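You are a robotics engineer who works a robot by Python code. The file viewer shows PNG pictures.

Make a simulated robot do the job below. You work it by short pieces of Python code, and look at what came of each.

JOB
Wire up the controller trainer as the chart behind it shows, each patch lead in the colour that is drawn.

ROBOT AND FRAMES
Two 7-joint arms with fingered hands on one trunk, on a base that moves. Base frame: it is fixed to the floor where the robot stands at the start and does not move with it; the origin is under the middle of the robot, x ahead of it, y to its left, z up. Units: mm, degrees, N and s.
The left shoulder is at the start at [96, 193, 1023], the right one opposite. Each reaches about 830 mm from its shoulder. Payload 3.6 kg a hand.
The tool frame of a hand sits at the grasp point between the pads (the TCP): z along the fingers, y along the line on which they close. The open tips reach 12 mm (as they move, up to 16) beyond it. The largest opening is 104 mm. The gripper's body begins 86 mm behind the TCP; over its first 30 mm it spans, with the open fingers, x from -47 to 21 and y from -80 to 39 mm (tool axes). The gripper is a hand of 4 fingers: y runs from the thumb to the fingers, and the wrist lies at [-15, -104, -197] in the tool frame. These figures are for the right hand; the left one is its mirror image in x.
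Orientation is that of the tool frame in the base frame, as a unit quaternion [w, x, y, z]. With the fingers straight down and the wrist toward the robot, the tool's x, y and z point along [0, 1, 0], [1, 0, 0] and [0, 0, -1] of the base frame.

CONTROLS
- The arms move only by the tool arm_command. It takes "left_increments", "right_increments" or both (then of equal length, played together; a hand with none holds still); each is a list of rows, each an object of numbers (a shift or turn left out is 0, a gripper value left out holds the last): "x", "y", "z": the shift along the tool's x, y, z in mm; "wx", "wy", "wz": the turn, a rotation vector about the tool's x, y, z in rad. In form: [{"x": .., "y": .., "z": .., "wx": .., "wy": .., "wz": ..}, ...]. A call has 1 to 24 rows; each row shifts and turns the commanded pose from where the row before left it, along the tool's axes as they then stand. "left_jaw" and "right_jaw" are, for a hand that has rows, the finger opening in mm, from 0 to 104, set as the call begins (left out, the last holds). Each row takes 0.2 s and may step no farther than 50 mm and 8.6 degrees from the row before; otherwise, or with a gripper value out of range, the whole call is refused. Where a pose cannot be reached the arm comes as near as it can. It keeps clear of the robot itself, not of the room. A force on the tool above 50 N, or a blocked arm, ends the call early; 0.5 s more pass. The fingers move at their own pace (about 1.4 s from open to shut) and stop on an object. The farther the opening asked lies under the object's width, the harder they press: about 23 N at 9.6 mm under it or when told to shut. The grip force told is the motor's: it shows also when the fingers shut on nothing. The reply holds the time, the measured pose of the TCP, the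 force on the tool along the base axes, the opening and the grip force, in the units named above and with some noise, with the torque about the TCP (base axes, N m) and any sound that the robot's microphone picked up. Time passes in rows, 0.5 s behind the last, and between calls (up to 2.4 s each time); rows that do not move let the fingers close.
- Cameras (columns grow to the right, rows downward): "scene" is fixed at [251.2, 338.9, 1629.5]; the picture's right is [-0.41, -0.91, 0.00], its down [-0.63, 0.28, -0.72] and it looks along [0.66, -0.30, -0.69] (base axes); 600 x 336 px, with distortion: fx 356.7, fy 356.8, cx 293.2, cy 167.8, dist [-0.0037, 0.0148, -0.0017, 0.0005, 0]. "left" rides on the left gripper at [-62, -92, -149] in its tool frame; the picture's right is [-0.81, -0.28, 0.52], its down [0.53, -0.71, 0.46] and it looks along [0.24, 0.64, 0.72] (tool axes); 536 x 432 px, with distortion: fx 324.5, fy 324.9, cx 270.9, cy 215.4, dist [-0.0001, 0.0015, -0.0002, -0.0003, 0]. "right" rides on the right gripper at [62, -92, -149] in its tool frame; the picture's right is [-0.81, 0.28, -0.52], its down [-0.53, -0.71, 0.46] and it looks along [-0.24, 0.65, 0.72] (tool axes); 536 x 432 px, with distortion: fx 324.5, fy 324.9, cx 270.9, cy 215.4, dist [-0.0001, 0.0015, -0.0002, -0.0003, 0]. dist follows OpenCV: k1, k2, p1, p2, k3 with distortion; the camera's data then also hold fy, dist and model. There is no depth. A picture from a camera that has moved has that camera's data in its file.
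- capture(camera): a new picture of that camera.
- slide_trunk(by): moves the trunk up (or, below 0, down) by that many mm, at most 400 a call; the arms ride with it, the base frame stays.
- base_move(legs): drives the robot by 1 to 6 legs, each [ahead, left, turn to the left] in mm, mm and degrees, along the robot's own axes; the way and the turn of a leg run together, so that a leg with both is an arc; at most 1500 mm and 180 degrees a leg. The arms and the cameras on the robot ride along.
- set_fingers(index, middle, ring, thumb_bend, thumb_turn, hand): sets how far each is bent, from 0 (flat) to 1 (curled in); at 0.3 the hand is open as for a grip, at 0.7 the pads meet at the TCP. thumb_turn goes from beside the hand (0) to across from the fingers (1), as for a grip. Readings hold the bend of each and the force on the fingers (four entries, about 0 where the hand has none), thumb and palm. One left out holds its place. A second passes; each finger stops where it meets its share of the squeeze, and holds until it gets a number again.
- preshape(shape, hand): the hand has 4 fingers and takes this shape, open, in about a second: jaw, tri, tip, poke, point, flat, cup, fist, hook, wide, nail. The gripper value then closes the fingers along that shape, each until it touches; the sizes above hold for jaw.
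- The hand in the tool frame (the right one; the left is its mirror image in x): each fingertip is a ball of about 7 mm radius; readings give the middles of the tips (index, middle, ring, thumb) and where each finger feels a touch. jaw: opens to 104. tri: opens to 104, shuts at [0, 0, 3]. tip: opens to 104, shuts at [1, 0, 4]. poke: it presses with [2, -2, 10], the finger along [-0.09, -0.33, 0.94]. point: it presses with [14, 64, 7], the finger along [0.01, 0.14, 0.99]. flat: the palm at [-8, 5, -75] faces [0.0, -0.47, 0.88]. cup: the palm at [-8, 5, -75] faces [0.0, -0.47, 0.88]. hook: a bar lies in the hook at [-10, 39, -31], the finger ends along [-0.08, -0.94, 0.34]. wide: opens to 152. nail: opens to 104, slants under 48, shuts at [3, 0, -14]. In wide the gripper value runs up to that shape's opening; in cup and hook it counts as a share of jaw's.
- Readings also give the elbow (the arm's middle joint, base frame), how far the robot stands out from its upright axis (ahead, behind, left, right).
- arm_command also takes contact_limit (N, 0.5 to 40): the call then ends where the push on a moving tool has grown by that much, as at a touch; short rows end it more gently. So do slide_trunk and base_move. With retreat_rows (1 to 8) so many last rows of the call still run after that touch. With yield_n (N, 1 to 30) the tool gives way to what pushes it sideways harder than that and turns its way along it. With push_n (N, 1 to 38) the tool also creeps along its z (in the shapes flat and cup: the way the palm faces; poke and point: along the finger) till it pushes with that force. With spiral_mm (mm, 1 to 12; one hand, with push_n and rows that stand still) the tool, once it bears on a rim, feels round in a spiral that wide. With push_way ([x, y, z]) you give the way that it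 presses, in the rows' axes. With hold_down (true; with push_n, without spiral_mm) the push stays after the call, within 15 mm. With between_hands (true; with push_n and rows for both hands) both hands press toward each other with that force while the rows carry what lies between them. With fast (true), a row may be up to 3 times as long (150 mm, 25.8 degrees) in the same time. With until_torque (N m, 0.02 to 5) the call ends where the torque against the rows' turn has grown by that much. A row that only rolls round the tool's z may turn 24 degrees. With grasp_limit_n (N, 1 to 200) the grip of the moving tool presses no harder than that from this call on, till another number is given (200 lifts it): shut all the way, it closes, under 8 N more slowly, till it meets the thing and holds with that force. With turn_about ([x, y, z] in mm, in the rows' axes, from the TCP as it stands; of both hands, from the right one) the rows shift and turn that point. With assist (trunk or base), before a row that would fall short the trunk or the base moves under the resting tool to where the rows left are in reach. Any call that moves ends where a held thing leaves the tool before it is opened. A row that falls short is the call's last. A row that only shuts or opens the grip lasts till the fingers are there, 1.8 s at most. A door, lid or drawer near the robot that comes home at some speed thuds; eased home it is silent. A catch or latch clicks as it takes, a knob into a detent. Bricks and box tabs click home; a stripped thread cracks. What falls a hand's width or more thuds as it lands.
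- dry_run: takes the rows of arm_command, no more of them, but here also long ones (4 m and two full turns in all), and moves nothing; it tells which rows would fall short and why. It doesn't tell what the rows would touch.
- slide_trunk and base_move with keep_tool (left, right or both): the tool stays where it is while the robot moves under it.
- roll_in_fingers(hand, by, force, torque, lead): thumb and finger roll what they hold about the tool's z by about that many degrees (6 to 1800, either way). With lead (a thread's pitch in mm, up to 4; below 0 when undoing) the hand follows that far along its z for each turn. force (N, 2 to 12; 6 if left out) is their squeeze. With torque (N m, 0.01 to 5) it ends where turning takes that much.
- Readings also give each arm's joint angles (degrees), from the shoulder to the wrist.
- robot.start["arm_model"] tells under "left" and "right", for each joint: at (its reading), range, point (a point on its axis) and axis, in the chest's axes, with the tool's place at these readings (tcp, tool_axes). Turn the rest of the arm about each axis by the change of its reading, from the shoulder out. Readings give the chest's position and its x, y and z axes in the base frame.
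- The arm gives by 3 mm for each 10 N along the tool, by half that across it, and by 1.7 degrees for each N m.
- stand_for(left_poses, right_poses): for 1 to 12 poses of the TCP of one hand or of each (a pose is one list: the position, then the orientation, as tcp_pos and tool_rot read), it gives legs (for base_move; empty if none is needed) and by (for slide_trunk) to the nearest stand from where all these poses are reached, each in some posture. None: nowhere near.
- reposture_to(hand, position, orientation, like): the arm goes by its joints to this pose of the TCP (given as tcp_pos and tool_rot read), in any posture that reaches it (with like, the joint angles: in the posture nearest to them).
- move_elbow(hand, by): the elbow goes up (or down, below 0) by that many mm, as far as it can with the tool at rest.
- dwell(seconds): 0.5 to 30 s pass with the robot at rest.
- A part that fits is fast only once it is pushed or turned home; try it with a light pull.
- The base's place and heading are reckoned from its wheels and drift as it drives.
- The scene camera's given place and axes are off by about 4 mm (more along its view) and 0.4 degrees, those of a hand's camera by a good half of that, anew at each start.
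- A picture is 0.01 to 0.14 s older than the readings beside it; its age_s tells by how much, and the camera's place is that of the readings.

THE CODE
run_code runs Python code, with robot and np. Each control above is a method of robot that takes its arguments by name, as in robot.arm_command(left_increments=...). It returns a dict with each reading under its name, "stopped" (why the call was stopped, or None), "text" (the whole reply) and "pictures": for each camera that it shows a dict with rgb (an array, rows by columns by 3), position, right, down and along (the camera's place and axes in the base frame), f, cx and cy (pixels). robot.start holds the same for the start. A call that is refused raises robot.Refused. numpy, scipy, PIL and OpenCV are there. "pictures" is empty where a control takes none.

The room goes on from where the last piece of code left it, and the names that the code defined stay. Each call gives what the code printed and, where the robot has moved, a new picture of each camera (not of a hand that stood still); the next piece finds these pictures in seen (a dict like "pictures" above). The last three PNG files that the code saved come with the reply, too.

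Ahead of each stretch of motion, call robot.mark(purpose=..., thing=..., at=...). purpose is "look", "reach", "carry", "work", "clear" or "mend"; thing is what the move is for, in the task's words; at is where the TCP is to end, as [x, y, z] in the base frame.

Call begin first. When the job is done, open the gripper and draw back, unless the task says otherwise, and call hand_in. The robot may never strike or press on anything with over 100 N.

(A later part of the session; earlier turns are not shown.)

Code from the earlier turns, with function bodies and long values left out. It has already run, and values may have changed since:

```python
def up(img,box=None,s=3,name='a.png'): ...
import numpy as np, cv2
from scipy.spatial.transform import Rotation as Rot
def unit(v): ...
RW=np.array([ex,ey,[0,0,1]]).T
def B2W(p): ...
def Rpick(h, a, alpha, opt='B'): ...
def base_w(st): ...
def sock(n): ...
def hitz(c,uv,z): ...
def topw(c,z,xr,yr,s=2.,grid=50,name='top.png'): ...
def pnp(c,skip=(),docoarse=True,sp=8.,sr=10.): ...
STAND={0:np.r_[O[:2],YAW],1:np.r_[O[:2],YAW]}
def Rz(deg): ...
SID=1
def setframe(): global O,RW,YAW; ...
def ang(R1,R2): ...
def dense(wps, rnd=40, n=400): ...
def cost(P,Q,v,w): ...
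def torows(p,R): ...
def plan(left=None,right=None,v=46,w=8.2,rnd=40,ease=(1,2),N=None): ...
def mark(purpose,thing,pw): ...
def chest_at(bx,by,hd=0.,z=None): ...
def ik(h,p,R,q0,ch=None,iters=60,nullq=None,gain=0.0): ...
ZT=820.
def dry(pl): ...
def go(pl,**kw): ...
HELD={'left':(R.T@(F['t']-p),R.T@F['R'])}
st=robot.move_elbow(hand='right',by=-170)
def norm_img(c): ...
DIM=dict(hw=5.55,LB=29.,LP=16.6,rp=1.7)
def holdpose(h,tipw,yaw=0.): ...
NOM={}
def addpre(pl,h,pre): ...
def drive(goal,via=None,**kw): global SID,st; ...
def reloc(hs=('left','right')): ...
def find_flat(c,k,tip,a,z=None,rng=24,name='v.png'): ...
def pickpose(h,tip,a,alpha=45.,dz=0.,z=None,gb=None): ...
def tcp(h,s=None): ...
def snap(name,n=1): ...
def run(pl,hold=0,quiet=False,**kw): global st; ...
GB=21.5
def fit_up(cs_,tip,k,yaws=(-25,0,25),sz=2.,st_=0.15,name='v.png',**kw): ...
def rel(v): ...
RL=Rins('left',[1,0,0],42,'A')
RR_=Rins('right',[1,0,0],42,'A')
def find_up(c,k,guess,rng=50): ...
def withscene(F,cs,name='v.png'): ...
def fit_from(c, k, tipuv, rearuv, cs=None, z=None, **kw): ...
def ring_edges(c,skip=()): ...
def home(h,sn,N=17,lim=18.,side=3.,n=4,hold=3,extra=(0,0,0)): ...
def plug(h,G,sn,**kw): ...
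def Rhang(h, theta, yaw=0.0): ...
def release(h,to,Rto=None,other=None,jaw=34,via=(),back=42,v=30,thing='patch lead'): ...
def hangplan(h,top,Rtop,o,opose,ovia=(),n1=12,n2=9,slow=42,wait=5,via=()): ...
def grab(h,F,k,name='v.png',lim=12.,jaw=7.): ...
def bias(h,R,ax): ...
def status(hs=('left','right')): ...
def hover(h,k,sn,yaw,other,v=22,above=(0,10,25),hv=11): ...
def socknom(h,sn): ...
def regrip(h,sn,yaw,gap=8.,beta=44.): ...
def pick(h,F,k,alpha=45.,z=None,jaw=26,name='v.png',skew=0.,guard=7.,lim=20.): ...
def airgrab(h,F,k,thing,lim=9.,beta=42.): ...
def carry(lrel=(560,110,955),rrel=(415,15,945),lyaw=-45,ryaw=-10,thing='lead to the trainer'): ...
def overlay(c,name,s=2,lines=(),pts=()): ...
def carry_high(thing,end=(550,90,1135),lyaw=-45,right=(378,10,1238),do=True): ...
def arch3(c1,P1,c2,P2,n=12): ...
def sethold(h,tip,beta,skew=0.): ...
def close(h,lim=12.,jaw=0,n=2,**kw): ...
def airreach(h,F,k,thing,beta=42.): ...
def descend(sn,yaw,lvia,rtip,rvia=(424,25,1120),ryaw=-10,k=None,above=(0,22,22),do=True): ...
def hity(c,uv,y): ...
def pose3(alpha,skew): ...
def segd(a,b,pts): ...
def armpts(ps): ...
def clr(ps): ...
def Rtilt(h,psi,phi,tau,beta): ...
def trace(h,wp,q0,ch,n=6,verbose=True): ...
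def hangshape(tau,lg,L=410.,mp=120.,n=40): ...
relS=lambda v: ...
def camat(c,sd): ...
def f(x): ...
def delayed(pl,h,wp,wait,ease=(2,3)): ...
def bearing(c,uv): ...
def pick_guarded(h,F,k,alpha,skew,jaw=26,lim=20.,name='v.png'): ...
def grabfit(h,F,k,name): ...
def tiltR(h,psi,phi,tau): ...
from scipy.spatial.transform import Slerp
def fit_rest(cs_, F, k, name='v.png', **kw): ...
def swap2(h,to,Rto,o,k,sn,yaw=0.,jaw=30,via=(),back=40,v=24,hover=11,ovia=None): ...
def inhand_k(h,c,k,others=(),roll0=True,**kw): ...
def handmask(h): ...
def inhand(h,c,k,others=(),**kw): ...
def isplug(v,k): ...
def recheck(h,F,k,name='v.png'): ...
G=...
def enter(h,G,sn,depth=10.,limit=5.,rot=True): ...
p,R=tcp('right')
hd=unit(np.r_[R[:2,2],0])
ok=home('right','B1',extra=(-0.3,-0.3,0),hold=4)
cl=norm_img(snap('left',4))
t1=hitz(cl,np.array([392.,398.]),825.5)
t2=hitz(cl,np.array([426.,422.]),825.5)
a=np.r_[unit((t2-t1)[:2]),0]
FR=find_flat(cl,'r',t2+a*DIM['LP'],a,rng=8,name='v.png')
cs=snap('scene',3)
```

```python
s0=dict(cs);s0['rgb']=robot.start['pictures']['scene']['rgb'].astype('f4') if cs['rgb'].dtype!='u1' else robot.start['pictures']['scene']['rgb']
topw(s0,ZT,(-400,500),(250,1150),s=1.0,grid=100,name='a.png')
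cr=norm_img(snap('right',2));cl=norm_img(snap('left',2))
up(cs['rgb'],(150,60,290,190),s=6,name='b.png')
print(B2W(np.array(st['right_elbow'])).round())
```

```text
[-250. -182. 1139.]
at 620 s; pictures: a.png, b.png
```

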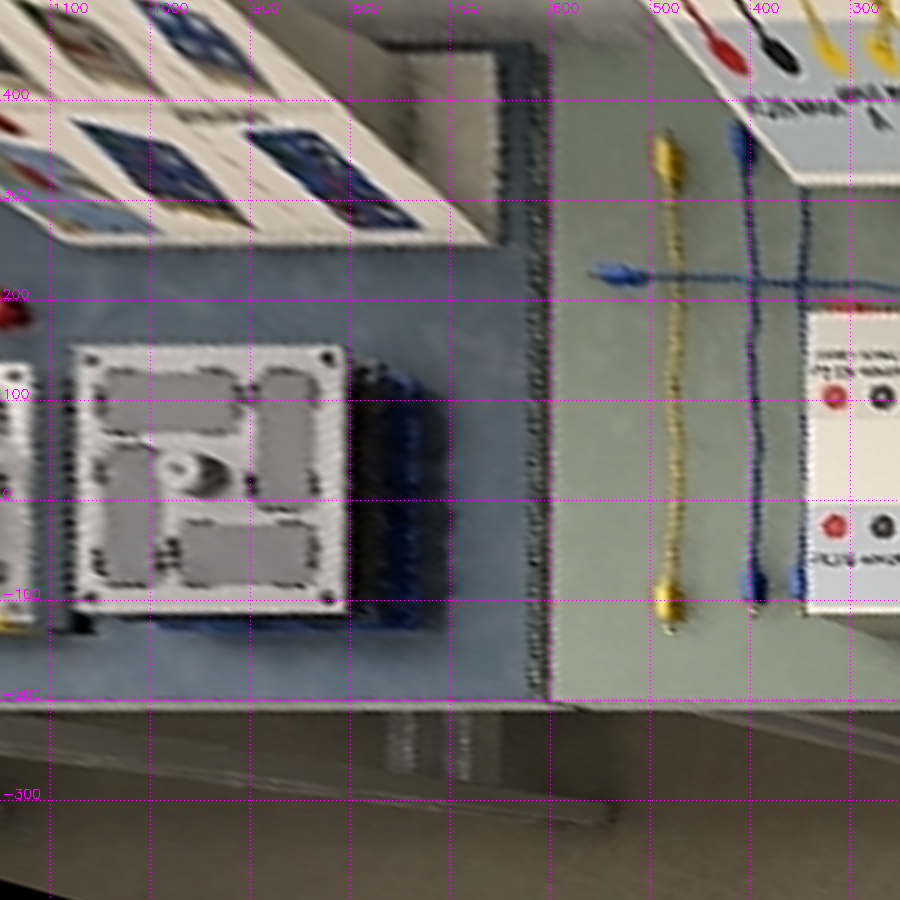

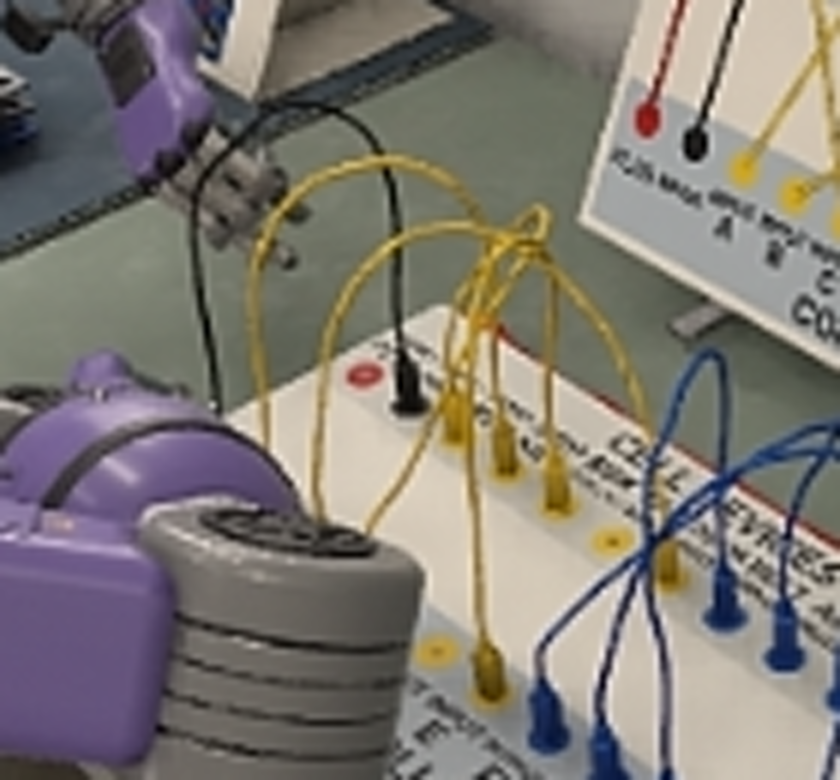

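```python
print('black apex',hitz(cs,np.array([200.,77.]),1078).round(),'yellow',hitz(cs,np.array([215.,86.]),1075).round())
ap=hitz(cs,np.array([200.,77.]),1078)
OBS=[((60,198,880),(62,ap[1]*0.6+79,1020)),((62,ap[1]*0.6+79,1020),(ap[0]+25,ap[1],1075)),((ap[0]+25,ap[1],1075),(ap[0]-25,ap[1],1075)),((ap[0]-25,ap[1],1075),(-62,ap[1]*0.6+79,1020)),((-62,ap[1]*0.6+79,1020),(-60,198,880)),
 ((-36,165,1023),(0,154,1075)),((0,154,1075),(70,120,1090)),((252,258,888),(402,258,1164)),((252,-258,888),(252,258,888))]
tipR=FR['tip'].copy();aR=unit(np.r_[FR['R'][:2,2],0]);gR=tipR-(DIM['LP']+GB)*aR
def poseR(g,a,alpha): return pickpose('right',g+(DIM['LP']+GB)*a,a,alpha)
P1=poseR(gR,Rz(-6)@aR,-10);g2=np.array([150,480,825.6]);a2=Rz(10)@np.array([0,1.,0])
P2=poseR(g2,a2,-10);P3=poseR(g2,a2,45)
def trace0(h,wp,q0,ch,n=8):
    q=np.array(q0,float)
    for (pa,Ra),(pb,Rb) in zip(wp[:-1],wp[1:]):
        sl=Slerp([0,1],Rot.from_matrix([Ra,Rb]));mm=999;ee=0;cm=999
        for u in np.linspace(0,1,n+1)[1:]:
            q,e,m,ps=ik(h,pa+(pb-pa)*u,sl(u).as_matrix(),q,ch,gain=0.0);mm=min(mm,m);ee=max(ee,e);cm=min(cm,clr(ps)[0])
        print(' ',pb.round(),'turn %.0f'%ang(Ra,Rb),'q',q.round().astype(int),'margin %.0f err %.1f clr %.0f'%(mm,ee,cm),'elbow',ps[3].round(),'wrist',ps[5].round())
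    return q
for S in([-455,555,0],[-440,600,-10]):
    S=np.array(S,float);ch=chest_at(*S);rl=lambda v:np.r_[S[:2],0]+Rz(S[2])@np.array(v,float);print(S)
    trace0('right',[(rl([398,-45,945]),Rz(S[2])@RR_),(P1[0]+[-10,30,45],P1[1]),P1,P2,P3,(P3[0]+[20,0,300],Rz(20)@P3[1]),(np.array([-112,470,1251.]),Rpick('right',[-1,0,0],46,'A'))],[94,54,-108,138,11,-44,11],ch)
```

```text
black apex [  37.  212. 1078.] yellow [  39.  140. 1075.]
[-455.  555.    0.]
  [174. 316. 878.] turn 98 q [ 89  39 -85  76  39 -59  53] margin 11 err 0.0 clr 18 elbow [-166.  192. 1145.] wrist [  71.  343. 1074.]
  [184. 286. 833.] turn 0 q [ 85  37 -86  65  39 -50  50] margin 57 err 0.0 clr -8 elbow [-167.  201. 1128.] wrist [  81.  313. 1029.]
  [150. 481. 833.] turn 14 q [ 85  22 -89  74  32 -59  56] margin 45 err 0.0 clr 5 elbow [-140.  273. 1111.] wrist [  44.  482. 1029.]
  [151. 478. 832.] turn 55 q [ 70  29 -64  54 112 -33  -8] margin 48 err 0.1 clr -2 elbow [-186.  236. 1062.] wrist [ 74. 312. 960.]
  [ 171.  478. 1132.] turn 20 q [102  28 -63  49 116 -70  -1] margin 45 err 0.1 clr -9 elbow [-124.  238. 1212.] wrist [ 155.  295. 1260.]
  [-112.  470. 1251.] turn 60 q [ 105   37  -55   89  142 -103   -1] margin 12 err 0.0 clr 105 elbow [-145.  197. 1232.] wrist [  40.  365. 1377.]
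[-440.  600.  -10.]
  [174. 316. 878.] turn 89 q [ 91  30 -87  68  43 -54  45] margin 12 err 0.1 clr 33 elbow [-186.  230. 1145.] wrist [  71.  343. 1074.]
  [184. 286. 833.] turn 0 q [ 87  26 -87  55  45 -45  39] margin 49 err 0.0 clr 13 elbow [-183.  246. 1126.] wrist [  81.  313. 1029.]
  [150. 481. 833.] turn 14 q [ 86  16 -91  70  34 -54  50] margin 39 err 0.0 clr 25 elbow [-164.  298. 1112.] wrist [  44.  482. 1029.]
  [151. 478. 832.] turn 55 q [ 73  18 -61  40 113 -42 -19] margin 38 err 0.0 clr 29 elbow [-196.  292. 1064.] wrist [ 74. 312. 960.]
  [ 171.  478. 1132.] turn 20 q [106  13 -62  30 116 -79 -12] margin 28 err 0.1 clr 12 elbow [-132.  304. 1229.] wrist [ 155.  295. 1260.]
  [-112.  470. 1251.] turn 60 q [ 105   28  -54   82  141 -110   -5] margin 5 err 0.0 clr 124 elbow [-169.  230. 1230.] wrist [  40.  365. 1377.]
at 620 s; pictures: none, as the robot has not moved
```

```python
g2=np.array([125,490,825.6]);a2=np.array([0,1.,0]);P2=poseR(g2,a2,-10);P3=poseR(g2,a2,45)
PRE=(P1[0]+P1[1]@unit(NOM['right'][0])*42,P1[1]);print(PRE[0].round())
for S in([-450,640,0],[-435,650,-6]):
    S=np.array(S,float);ch=chest_at(*S);rl=lambda v:np.r_[S[:2],0]+Rz(S[2])@np.array(v,float);print(S)
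    trace0('right',[(rl([398,-45,945]),Rz(S[2])@RR_),(np.array([120,410,915.]),Rz(15)@P1[1]),PRE,P1,P2,P3,(P3[0]+[15,10,300],Rz(8)@P3[1]),(np.array([-105,510,1251.]),Rpick('right',[-1,0,0],46,'A'))],[94,54,-108,138,11,-44,11],ch)
    print(' left');trace0('left',[(rl([320,200,925]),Rz(S[2]-30)@RL),(np.array([-88,545,875.]),RL),(np.array([-20,500,860.]),RL),(rl([560,110,995]),Rz(-45)@RL)],[20,60,-30,130,100,-50,-130],ch)
```

```text
[165. 307. 863.]
[-450.  640.    0.]
  [120. 410. 915.] turn 84 q [ 94  52 -90  97  43 -56  47] margin 9 err 0.0 clr 93 elbow [-197.  222. 1178.] wrist [  14.  410. 1112.]
  [165. 307. 863.] turn 15 q [ 90  49 -90  74  45 -48  48] margin 49 err 0.0 clr 31 elbow [-191.  234. 1159.] wrist [  62.  334. 1060.]
  [184. 286. 833.] turn 0 q [ 88  44 -91  61  49 -40  41] margin 56 err 0.0 clr 16 elbow [-178.  255. 1144.] wrist [  81.  313. 1029.]
  [125. 491. 833.] turn 4 q [ 86  34 -92  86  30 -64  68] margin 51 err 0.0 clr 31 elbow [-156.  300. 1123.] wrist [  21.  510. 1029.]
  [125. 487. 832.] turn 55 q [ 69  46 -75  71 117 -18   1] margin 47 err 0.1 clr 27 elbow [-223.  245. 1087.] wrist [ 21. 337. 960.]
  [ 140.  497. 1132.] turn 8 q [107  55 -81  87 111 -44  30] margin 50 err 0.0 clr 25 elbow [-202.  210. 1233.] wrist [  58.  334. 1260.]
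  [-105.  510. 1251.] turn 82 q [ 113   45  -68   87  149 -104  -10] margin 11 err 0.0 clr 138 elbow [-165.  247. 1260.] wrist [  47.  405. 1377.]
 left
  [-88. 545. 875.] turn 30 q [ 23  10 -49 122   5 -63 -51] margin 8 err 0.1 clr 379 elbow [-374.  865.  931.] wrist [-209.  650. 1032.]
  [-20. 500. 860.] turn 0 q [ 33   1 -48 104   8 -57 -53] margin 24 err 0.0 clr 322 elbow [-319.  819.  940.] wrist [-141.  605. 1017.]
  [110. 750. 995.] turn 45 q [  73   31  -35   73   99  -88 -124] margin 27 err 0.1 clr 358 elbow [-175.  980. 1089.] wrist [  99.  909. 1152.]
[-435.  650.   -6.]
  [120. 410. 915.] turn 79 q [ 95  46 -91  96  44 -56  45] margin 10 err 0.0 clr 95 elbow [-204.  229. 1174.] wrist [  14.  410. 1112.]
  [165. 307. 863.] turn 15 q [ 90  42 -90  72  45 -48  45] margin 50 err 0.0 clr 33 elbow [-196.  243. 1154.] wrist [  62.  334. 1060.]
  [184. 286. 833.] turn 0 q [ 88  37 -91  58  50 -40  37] margin 56 err 0.0 clr 20 elbow [-183.  265. 1139.] wrist [  81.  313. 1029.]
  [125. 491. 833.] turn 4 q [ 86  29 -92  85  29 -63  65] margin 52 err 0.0 clr 35 elbow [-164.  305. 1118.] wrist [  21.  510. 1029.]
  [125. 487. 832.] turn 55 q [ 70  40 -75  69 115 -21   0] margin 49 err 0.1 clr 33 elbow [-230.  256. 1079.] wrist [ 21. 337. 960.]
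  [ 140.  497. 1132.] turn 8 q [106  48 -80  84 111 -46  28] margin 52 err 0.1 clr 29 elbow [-205.  218. 1229.] wrist [  58.  334. 1260.]
  [-105.  510. 1251.] turn 82 q [ 112   39  -66   86  149 -105  -11] margin 10 err 0.0 clr 138 elbow [-169.  255. 1258.] wrist [  47.  405. 1377.]
 left
  [-88. 545. 875.] turn 36 q [ 18  10 -47 126  -1 -63 -49] margin 6 err 0.1 clr 379 elbow [-362.  873.  930.] wrist [-209.  650. 1032.]
  [-20. 500. 860.] turn 0 q [ 29   3 -46 109   3 -59 -50] margin 20 err 0.0 clr 322 elbow [-307.  827.  935.] wrist [-141.  605. 1017.]
  [133. 701. 995.] turn 45 q [  69   32  -32   78   95  -84 -117] margin 31 err 0.1 clr 352 elbow [-137.  967. 1078.] wrist [ 122.  860. 1152.]
at 620 s; pictures: none, as the robot has not moved
```

```python
b=base_w(st)
release('right',rel([398,-45,945]),Rz(b[2])@RR_,jaw=30,other=[(np.array([-50,365,955.]),Rz(-38)@RL),(rel([320,200,928]),Rz(b[2]-30)@RL)],thing='black lead')
assert not st['stopped']
mark('reach','red patch lead',P1[0])
drive([-448,645,-2],via=[[-520,420,0]]);reloc()
print(tcp('left')[0].round(1),tcp('right')[0].round(1))
```

```text
left p [-195.7  394.8  927. ] err [ 2.   1.3 -1. ] 0.4 F [-0.1 -1.   0.6] w 29.3 g 0.2 q [ -10   75    5  128  112  -45 -125] t 623.0
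right p [-121.3  145.7  946.8] err [ 2.  -1.7  1.8] 0.5 F [-0.6  0.2  0. ] w 30.3 g 0.0 q [  99   54 -111  137   12  -42   13] t 623.0
drive None [-453.3  653.4   -2.2] t 628.1 []
no rings
left None
no rings
right None
base [-453.3  653.4   -2.2]
[-118.9  839.   928.8] [-50.9 588.4 948.5]
at 628 s; pictures: scene, right, left
```

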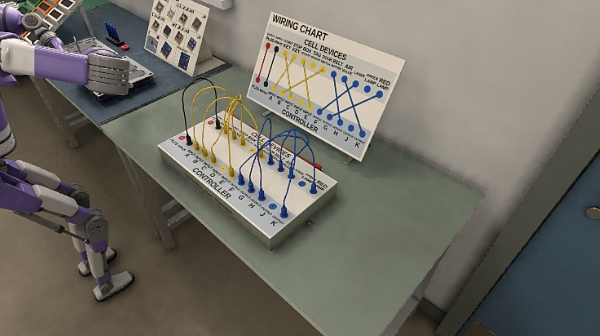

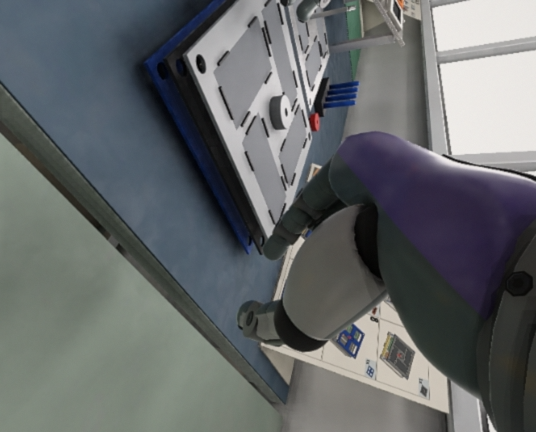

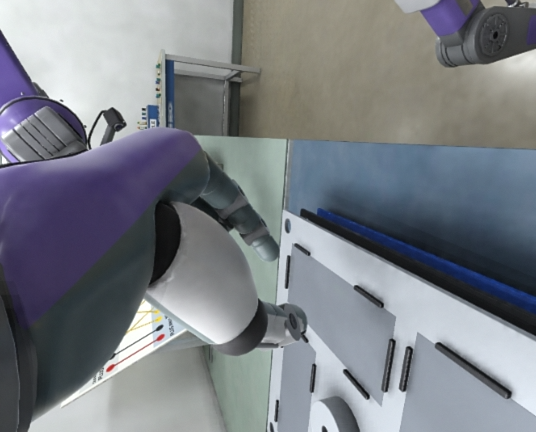

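```python
cr=norm_img(snap('right',3));cl=norm_img(snap('left',3))
print('left cam: front edge',hitz(cl,np.array([240.,137.5]),820).round(1),hitz(cl,np.array([285.,139.5]),820).round(1),'side edge',hitz(cl,np.array([284.5,180.]),820).round(1),hitz(cl,np.array([268.,420.]),820).round(1))
print('right cam: side edge',hitz(cr,np.array([3.,137.]),820).round(1),hitz(cr,np.array([200.,333.]),820).round(1))
overlay(cl,'a.png',lines=[[(-202,600,820),(460,600,820)],[(252,258,888),(402,258,1164)],[(252,-258,888),(252,258,888)]])
```

```text
left cam: front edge [-197.5  392.5  820. ] [-196.7  597.5  820. ] side edge [-145.4  604.8  820. ] [226.4 606.3 820. ]
right cam: side edge [-147.5  604.4  820. ] [102.1 603.9 820. ]
at 628 s; pictures: a.png
```

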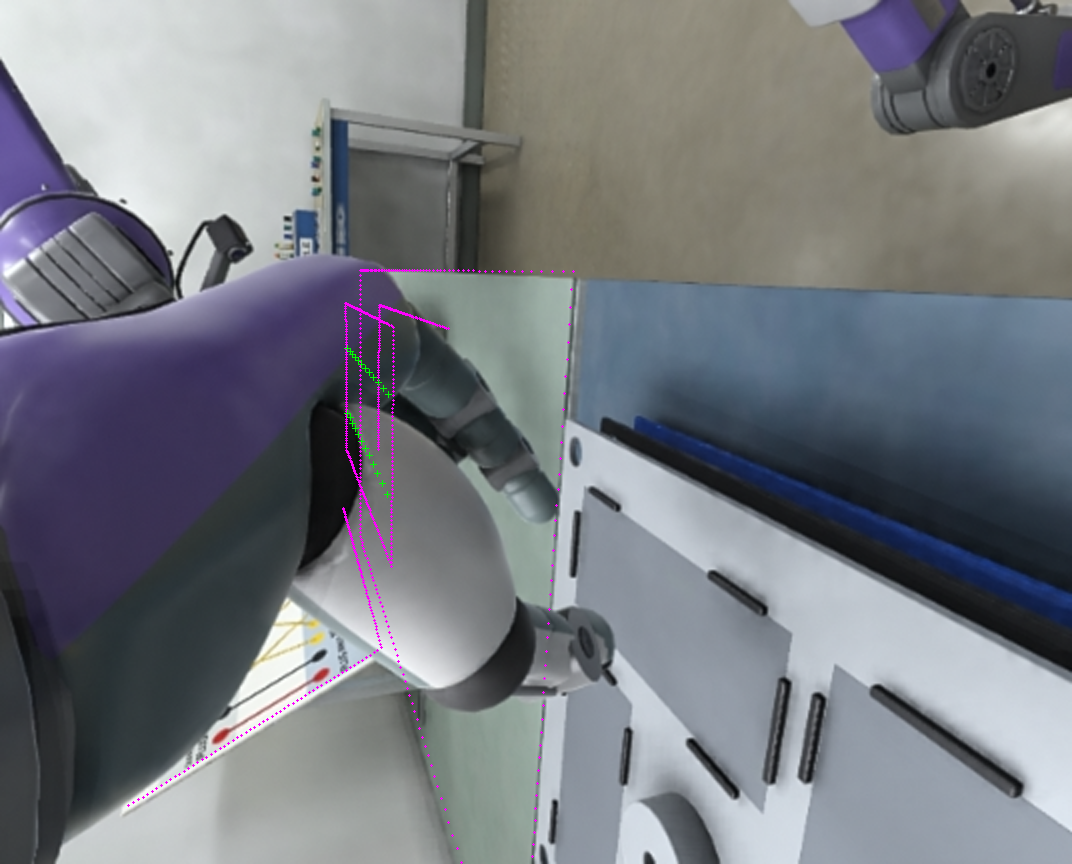

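```python
def shiftframe(d): STAND[SID][:2]+=(RW@np.r_[d,0])[:2];setframe()
shiftframe([5,5]);print(base_w(st).round(1))
PRE=(P1[0]+P1[1]@unit(NOM['right'][0])*48+[0,4,0],P1[1])
mark('reach','red patch lead',P1[0])
pl=plan(right=[(np.array([115,420,920.]),Rz(15)@P1[1]),PRE],v=28,ease=(1,3));print(pl['N'])
go(pl,right_jaw=24,hold=1);print(B2W(np.array(st['right_elbow'])).round())
```

```text
[-458.3  648.4   -2.2]
17
right p [162.7 315.3 865.2] err [ 0.7  1.5 -2.5] 0.4 F [-0.8  0.8 -0.4] w 22.5 g 0.0 q [ 93  45 -94  72  47 -47  47] t 631.8
[-190.  245. 1160.]
at 632 s; pictures: scene, right
```

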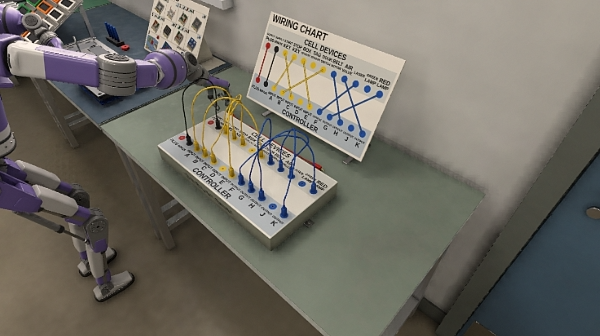

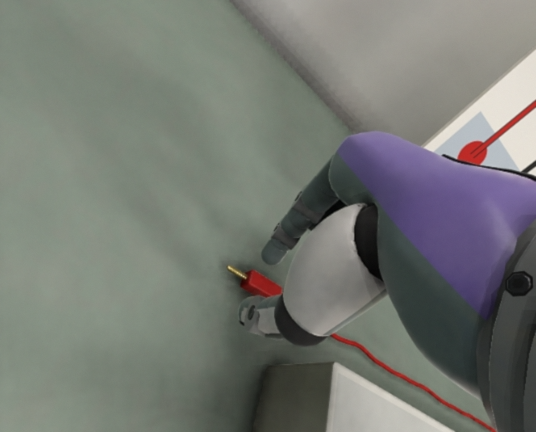

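```python
c=norm_img(snap('right',4));F=find_flat(c,'r',hitz(c,np.array([228.,266.5]),825.5),aR,rng=6)
print('corner top',hitz(c,np.array([333.,362.]),880).round(1),'bottom',hitz(c,np.array([267.,364.]),820).round(1))
```

```text
score 0.86 tip [178.4 321.5 825.8] dir 90.9 [56] [59]
corner top [132.6 269.8 880. ] bottom [135.3 265.8 820. ]
at 632 s; pictures: v.png
```

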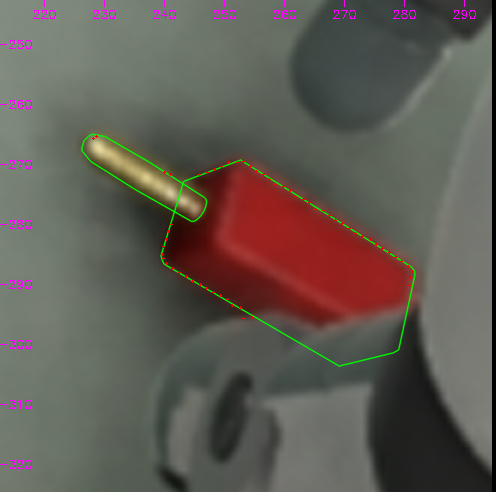

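```python
shiftframe([-4,-1.5]);c=norm_img(snap('right',2));F=find_flat(c,'r',tipR,aR,rng=3,name=None)
ax=F['R'][:,2];g=F['tip']-(DIM['LP']+17)*ax;p_g,R=poseR(g,Rz(-5)@ax,-10)
go(plan(right=[(p_g+[-1,2,17],R),(p_g+[0,0,7],R)],v=12,rnd=8,ease=(0,1)),contact_limit=4)
assert not st['stopped']
snap('right');run(plan(right=[(p_g+[0,0,4],R),(p_g-[0,0,4],R)],v=2.5,ease=(0,0),rnd=0),contact_limit=2.5)
p,R=tcp('right');tch=st.get('right_touch');print('touch',[None if t is None else (p+R@np.array(t)).round(1) for t in tch] if tch else None,'tips',[(p+R@np.array(st['right_fingertips'][i])).round(1) for i in(0,3)])
assert p[2]<p_g[2]+2
close('right',12);G=grabfit('right',F,'r','v.png');status(['right'])
```

```text
score 0.85 tip [182.4 323.  825.8] dir 91.0 [57] [63]
right p [182.1 290.6 840.7] err [-1.3  0.7  1.2] 0.2 F [ 0.6  0.5 -0.7] w 22.5 g 0.0 q [ 90  42 -93  61  51 -40  40] t 633.9
STOPPED stopped in row 6 (right hand): the force on the tool changed by as much as was asked; the 
right p [186.7 291.1 833.3] err [3.2 1.2 4.8] 0.7 F [-0.   0.2 -0.6] w 22.7 g 0.0 q [ 89  40 -93  58  50 -39  39] t 635.6
touch None tips [array([205.8, 288.7, 829.4]), array([166.4, 291.6, 829.9])]
close None w 2.2 g 11.2 tips [0.4, 9.8, 5.0] [0.1, -13.1, 4.1] [0.64, 0.93, 0.95, 0.67, 1.0] [3.5, 0.0, 0.0, 0.0, 2.3, 0.1] t 636.5
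right tip in hand [33.2 -3.2 -0.6] beta 102.7 skew -4.9 (tips -4.6) roll -1.4 pinch in plug [ -2.2  -1.3 -16.7] [68] [68] tipW [185.8 323.  828.2] axis [-0.02  1.  ]
right w 2.2 g 11.2 [0.4, 9.8, 5.0] [0.1, -13.1, 4.1] touch [[1.2, 6.7, 7.3], [0.1, -6.9, 4.2]]
at 636 s; pictures: scene, right, v.png
```

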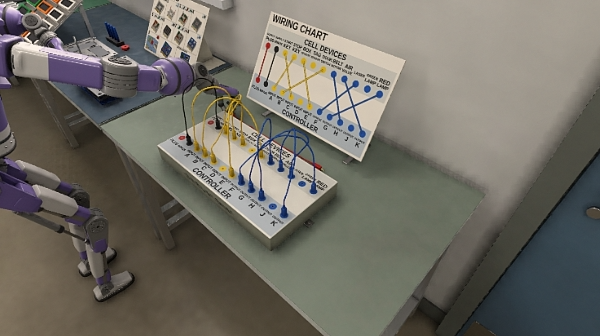

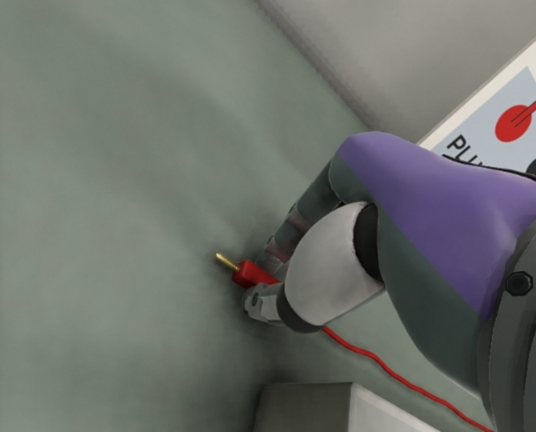

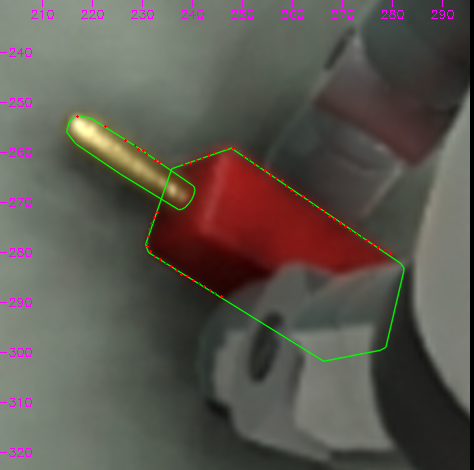

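```python
p,R=tcp('right');R2=Rz(8)@R;end=np.array([128,497,p[2]+1.2]);mark('carry','red patch lead',end)
pl=plan(right=[(p+[0,12,7],R),(np.array([172,370,842.]),R),(end+[4,-30,8],R2),(end,R2)],v=24,rnd=25,ease=(3,4));print(pl['N'])
go(pl);status(['right'])
```

```text
13
right p [128.1 498.7 832.7] err [ 0.1  1.7 -1.9] 0.5 F [ 0.1 -0.   0.9] w 5.0 g 11.7 q [ 87  32 -93  84  31 -60  63] t 639.6
right w 5.0 g 11.7 [1.2, 8.4, 4.5] [0.7, -11.8, 3.6] touch [[1.1, 4.5, 4.1], [-0.6, -7.3, 2.6]]
at 640 s; pictures: scene, right
```

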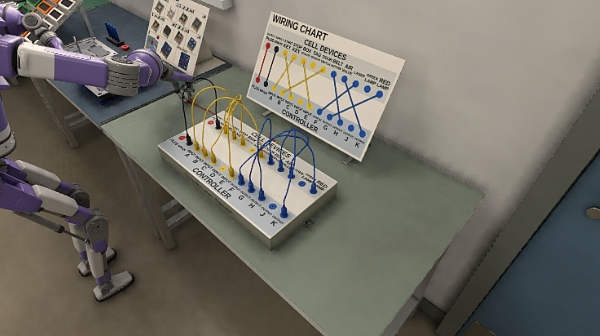

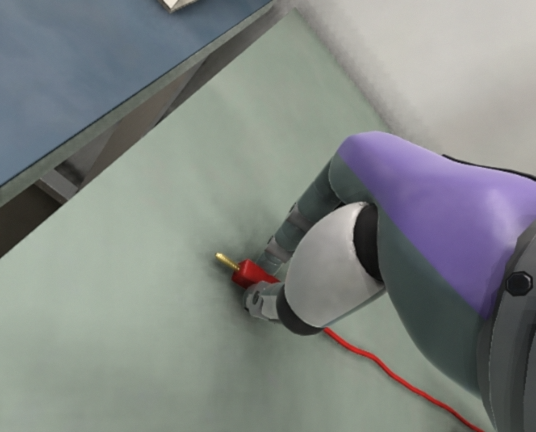

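```python
c=norm_img(snap('right',2));G=inhand('right',c,'r');ax=unit(np.r_[G['R'][:2,2],0]);tip=G['tip'].copy();tip[2]=825.6;print(tip,ax)
pk=pickpose('right',tip,ax,46);mark('reach','red patch lead',pk[0]);p,R=tcp('right')
pl=plan(right=[(p+[0,0,8],R),(pk[0]+[0,0,16]+pk[1]@unit(NOM['right'][0])*3,pk[1])],v=20,w=8,rnd=6,ease=(1,2));assert dry(pl)
run(addpre(pl,'right',[dict(x=0.)]),hold=1,right_jaw=26);print(B2W(np.array(st['right_elbow'])).round())
c=norm_img(snap('right',4));F2=find_flat(c,'r',tip,ax,rng=8)
```

```text
right tip in hand [33.3 -3.4 -1.6] beta 103.6 skew -4.8 (tips -4.0) roll 1.2 pinch in plug [ -2.1  -1.1 -16.2] [82] [88] tipW [122.4 530.8 829. ] axis [-0.15  0.99]
[122.35 530.81 825.6 ] [-0.15  0.99  0.  ]
right p [128.  491.3 851. ] err [0.3 1.9 1.1] 0.5 F [-0.2  0.8 -0.2] w 26.1 g 0.1 q [ 69  40 -65  62 121 -35 -13] t 643.0
[-217.  266. 1076.]
score 0.55 tip [125.6 530.5 825.6] dir 96.5 [73] [74]
at 643 s; pictures: scene, right, v.png
```

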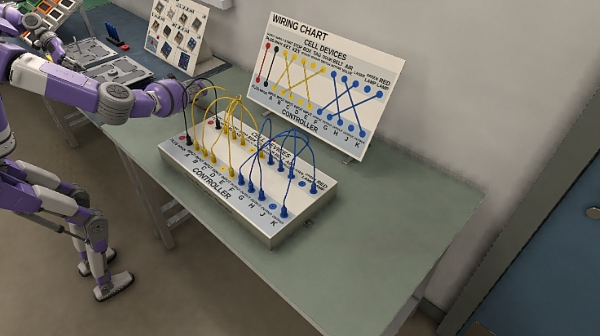

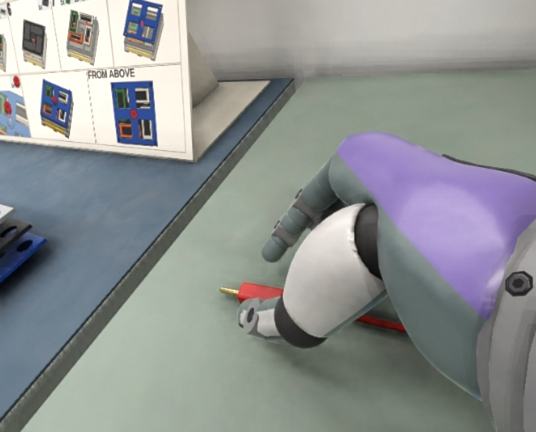

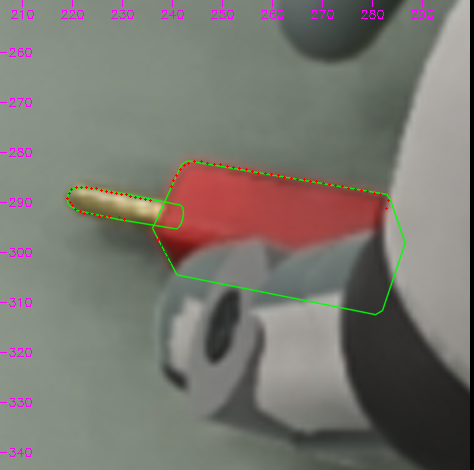

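```python
p_g,R=pickpose('right',F2['tip'],F2['R'][:,2],46)
go(plan(right=[(p_g+[0,0,7],R)],v=8,ease=(0,1)),quiet=True)
snap('right');run(plan(right=[(p_g+[0,0,4],R),(p_g-[0,0,3],R)],v=2.5,ease=(0,0),rnd=0),contact_limit=2.5)
p,R=tcp('right');print('tips',[(p+R@np.array(st['right_fingertips'][i])).round(1) for i in(0,3)])
assert p[2]<p_g[2]+2
close('right',11,n=3)
if st['right_grasp_force']<7: close('right',21,n=1)
G=grabfit('right',F2,'r','v.png');status(['right'])
```

```text
STOPPED stopped in row 4 (right hand): the force on the tool changed by as much as was asked; the 
right p [131.2 491.1 831. ] err [0.6 1.  2.5] 0.2 F [-0.6  0.6  0.4] w 26.2 g 0.1 q [ 68  38 -65  59 121 -33 -14] t 645.4
tips [array([152.6, 497.2, 827.5]), array([110.1, 490.5, 829.4])]
close None w 7.1 g 4.8 tips [0.9, 8.4, 4.0] [0.0, -12.1, 2.7] [0.68, 0.95, 0.97, 0.66, 1.0] [9.5, 0.0, 0.0, 0.0, 9.6, 0.1] t 646.7
close None w 5.8 g 8.6 tips [0.9, 9.4, 4.0] [0.0, -12.1, 2.7] [0.67, 0.99, 1.0, 0.66, 1.0] [8.8, 0.1, 0.0, 0.1, 9.4, 0.0] t 647.4
right tip in hand [23.6 -1.5 31.5] beta 43.8 skew -1.3 (tips 2.8) roll -1.1 pinch in plug [ -2.8  -0.6 -19.8] [80] [92] tipW [125.5 529.8 826.5] axis [-0.14  0.99]
right w 5.8 g 8.6 [0.9, 9.4, 4.0] [0.0, -12.1, 2.7] touch [[1.8, 3.9, 4.2], [-0.1, -8.1, 2.5]]
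at 647 s; pictures: scene, right, v.png
```

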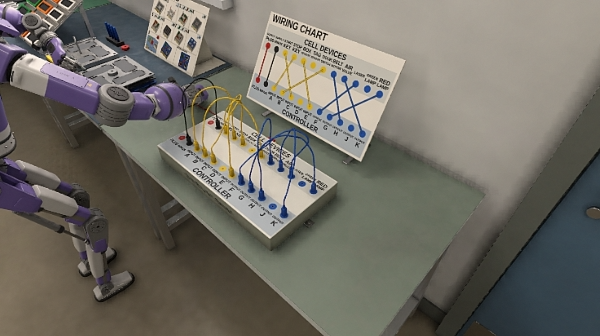

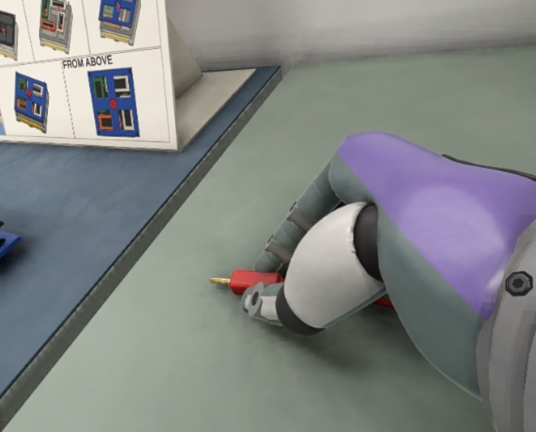

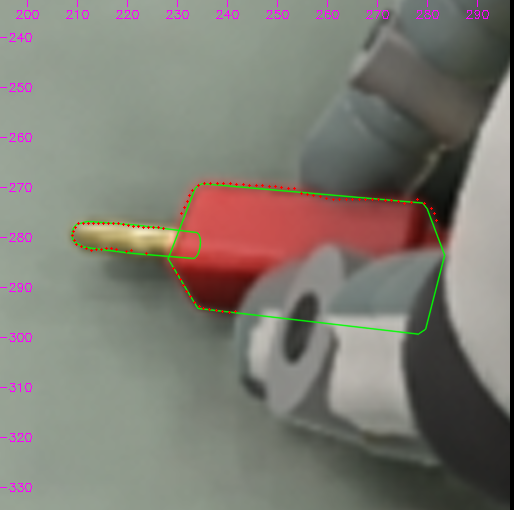

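```python
p,R=tcp('right');top=np.array([-105,510,1251.]);Rt=Rpick('right',[-1,0,0],45,'A');mark('carry','red patch lead',top)
from scipy.spatial.transform import Slerp
sl=Slerp([0,1],Rot.from_matrix([R,Rt]))
pl=plan(right=[(p+[0,3,40],R),(np.array([150,515,1060.]),sl(0.08).as_matrix()),(np.array([125,518,1160.]),sl(0.2).as_matrix())],v=34,ease=(3,2));print(pl['N'])
go(pl);assert not st['stopped'] and st['right_grasp_force']>5
def hang2(h,top,Rtop,o,opose,via=(),n1=11,n2=8,slow=38):
    p,R=tcp(h);P,Q=dense([(p,R)]+list(via)+[(top-[0,0,slow],Rtop)],20);C=cost(P,Q,46,8)
    v=np.r_[0.3,0.7,np.ones(n1-5),0.8,0.5,0.28];s=np.r_[0,np.cumsum(v)];s=s/s[-1]*C[-1]
    pp=np.stack([np.interp(s,C,P[:,i]) for i in range(3)],1);RR=Rot.from_quat(np.stack([np.interp(s,C,Q[:,i]) for i in range(4)],1)).as_matrix()
    u=np.linspace(1,0.12,n2);u=np.cumsum(u)/u.sum();pp=np.vstack([pp,pp[-1]+u[:,None]*[0,0,slow]]);RR=np.concatenate([RR,[Rtop]*n2]);print('max row cost %.2f'%np.diff(s).max())
    return delayed({'N':n1+n2,h:torows(pp,RR),h+'_path':(pp,RR)},o,[opose],2)
pl=hang2('right',top,Rt,'left',(np.array([-78,562,878.]),Rz(-22)@RL),n1=13)
go(pl,left_jaw=48);status()
```

```text
13
right p [ 123.1  520.8 1161.8] err [-1.9  2.8  1.8] 0.2 F [ 0.  -0.2 -1.2] w 5.4 g 9.6 q [104  45 -68  75 118 -63  14] t 650.5
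max row cost 0.79
left p [-76.5 563.8 880.3] err [1.5 1.8 2.3] 0.4 F [ 0.4  0.6 -0.4] w 45.6 g 0.1 q [ 33  21 -45 121  38 -60 -71] t 655.6
right p [-103.8  508.5 1250.2] err [ 1.2 -1.5 -0.8] 0.4 F [ 0.1 -0.6  0. ] w 5.5 g 9.7 q [ 109   41  -60   86  146 -107   -8] t 655.6
left w 45.6 g 0.1 [-0.7, 31.6, 4.3] [-0.2, -32.9, 3.4] touch None
right w 5.5 g 9.7 [0.9, 9.4, 4.0] [0.7, -13.0, 2.7] touch [[1.0, 4.7, 4.0], [1.1, -7.8, 3.1]]
at 656 s; pictures: scene, right, left
```

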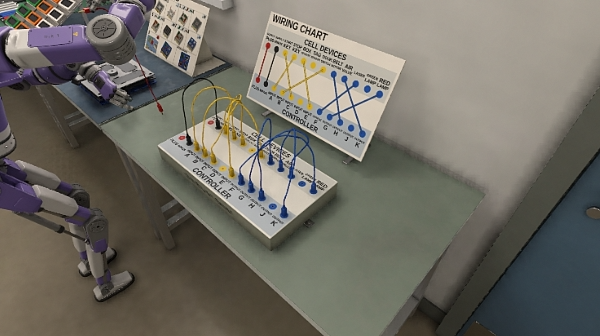

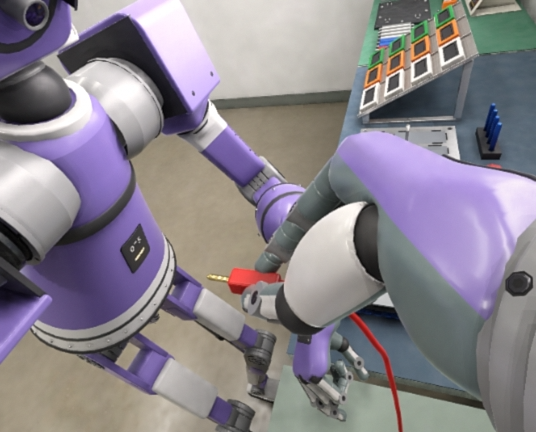

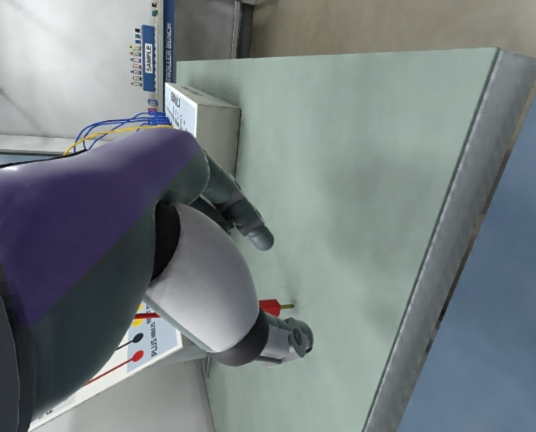

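```python
cl=norm_img(snap('left',3));cs=snap('scene',4)
t0=hitz(cl,np.array([295.,306.3]),ZT+0.3);print(t0)
F=fit_up([cl],t0,'r',yaws=(-40,-20,0,20),sz=1.0,name=None);withscene(F,cs)
```

```text
[  5.75 493.23 820.3 ]
tip [  8.7 489.  820.3] axis [0.12 0.09] yaw -49 [11] [13] 10.0
tip [  3.9 486.9 820.4] axis [-0.04 -0.11] yaw -49 [20] [22] 11.7
tip [ 29.6 467.5 820.3] axis [0.03 0.03] yaw -2 [11] [11] 10.7
tip [  5.1 493.7 820.3] axis [-0.01 -0.01] yaw 16 [1] [2] 0.8
at 658 s; pictures: v.png
```

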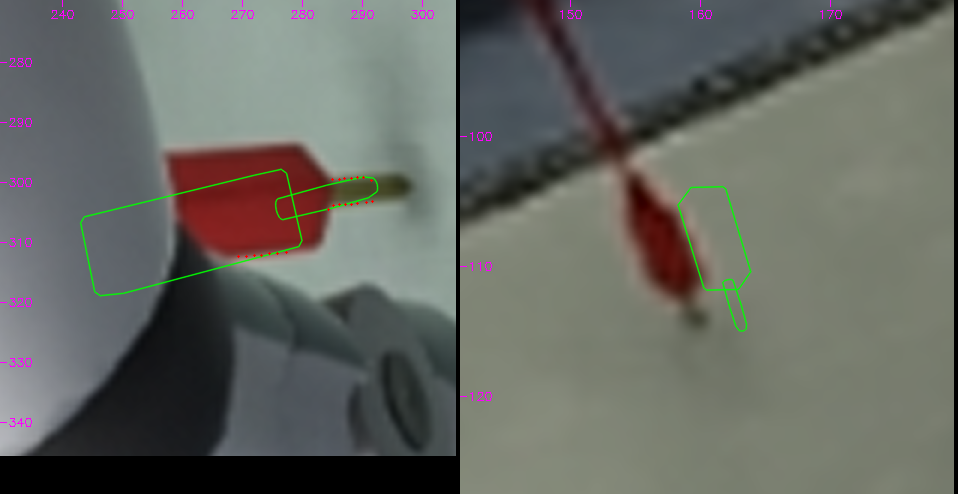

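```python
cl=norm_img(snap('left',3));cs=snap('scene',4)
t0=hitz(cl,np.array([298.3,300.7]),ZT+0.3);print(t0,hitz(cs,np.array([160.1,114.4]),820.3))
F=fit_from(cl,'r',np.array([298.3,300.7]),np.array([246.,304.]),cs=cs)
```

```text
[ -3.06 496.86 820.3 ] [ -2.61 499.38 820.3 ]
tip [ -7.2 501.6 820.5] axis [-0.08  0.14] yaw -19 [55] [59] 47.0
tip [ -2.8 496.2 820.4] axis [ 0.11 -0.08] yaw 9 [60] [62] 50.6
tip [ -3.8 497.4 820.5] axis [ 0.07 -0.04] yaw 9 [59] [61] 51.7
at 658 s; pictures: v.png
```

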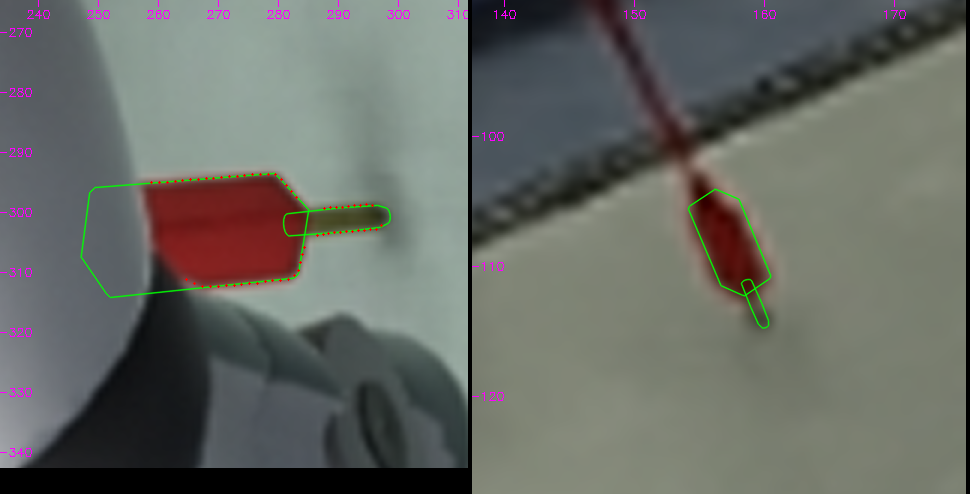

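```python
RM=[None,None]
G=airreach('left',F,'r','red patch lead')
```

```text
left p [-11.5 499.1 858.9] err [-1.2  0.1 -2. ] 0.4 F [-0.2 -0.   1.8] w 40.9 g 0.1 q [ 31   0 -50 103  -9 -53 -40] t 660.1
tip [ -3.4 496.6 820.5] axis [ 0.1  -0.09] yaw 4 [125, 56] [125, 57] want-have [0.  0.3 2. ]
off [-0.8 -1.1 -2. ]
at 662 s; pictures: scene, left, r.png
```

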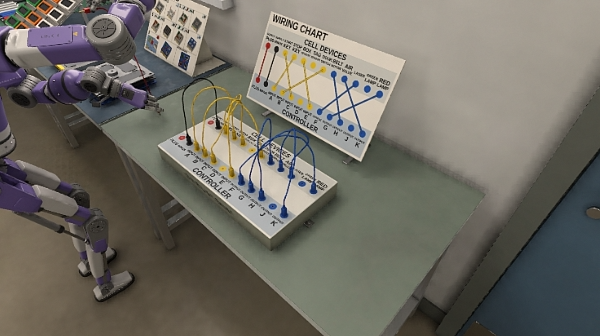

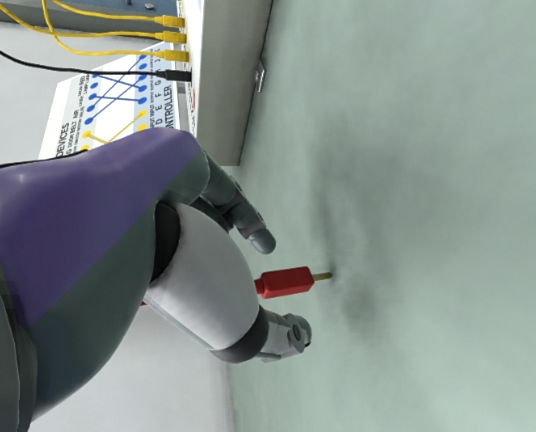

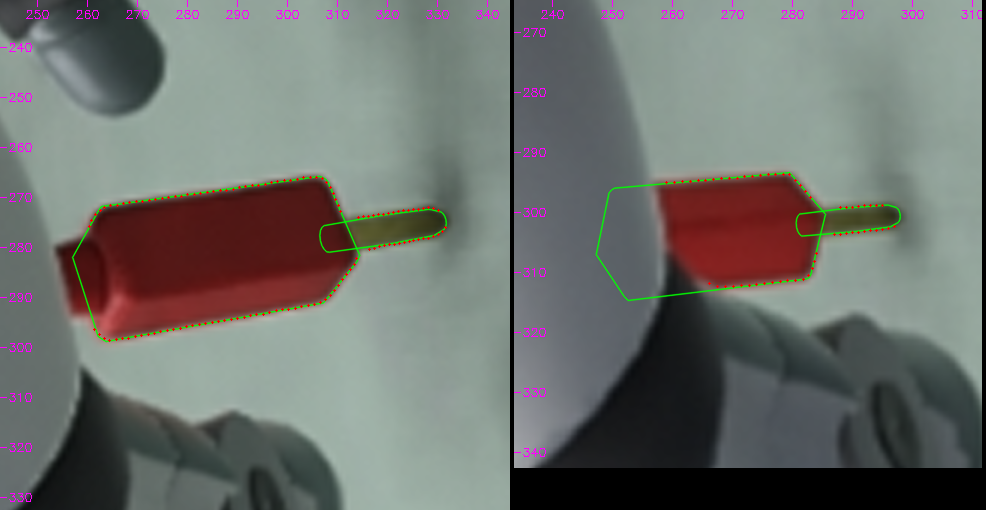

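```python
G=grab('left',G,'r',lim=9,jaw=0);status()
assert st['left_grasp_force']>6 and abs(G['pinch'][0])<3.5
p,R=tcp('left');tl=holdpose('left',rel([555,45,960]),yaw=-45);mark('carry','red lead to the trainer',tl[0])
pl=plan(left=[(p+[20,15,80],Rz(-10)@RL),tl],right=[(rel([378,10,1238]),Rhang('right',85))],v=26,w=7.5,ease=(2,2));go(pl);status()
```

```text
close None w 7.4 g 8.9 tips [-1.4, 10.9, 4.3] [0.0, -11.1, 3.4] [0.67, 0.97, 0.99, 0.67, 1.0] [8.8, 0.1, 0.0, 0.0, 8.6, 0.0] t 667.4
left tip in hand [-23.7  -0.1  30.9] beta 42.5 skew -0.4 (tips 3.7) roll 2.4 pinch in plug [ -1.3  -0.2 -18.9] [96] [96] tipW [ -4.1 498.5 820.1] axis [ 0.07 -0.03]
left w 7.4 g 8.9 [-1.4, 10.9, 4.3] [0.0, -11.1, 3.4] touch [[-1.1, 5.8, 4.2], [-0.4, -6.8, 2.8]]
right w 5.5 g 10.2 [0.9, 9.4, 4.0] [1.0, -12.8, 2.1] touch [[0.8, 5.5, 4.1], [0.2, -7.7, 3.5]]
left p [ 98.8 674.7 998.1] err [-1.  -1.2 -0.7] 0.5 F [ 0.3  0.5 -0.3] w 6.4 g 8.9 q [  71   28  -36   83   95  -81 -113] t 671.6
right p [ -76.1  645.5 1238.3] err [-0.   0.2  0.3] 0.4 F [-0.3  0.2 -0.1] w 5.4 g 9.2 q [121  38 -61 135  80 -74  -3] t 671.6
left w 6.4 g 8.9 [-1.4, 10.9, 4.3] [0.0, -11.1, 3.4] touch [[-0.9, 6.8, 4.5], [-0.4, -5.2, 3.4]]
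right w 5.4 g 9.2 [0.9, 9.4, 4.0] [1.0, -12.8, 2.1] touch [[1.5, 4.2, 3.7], [0.7, -7.3, 3.2]]
at 672 s; pictures: scene, right, left, v.png
```

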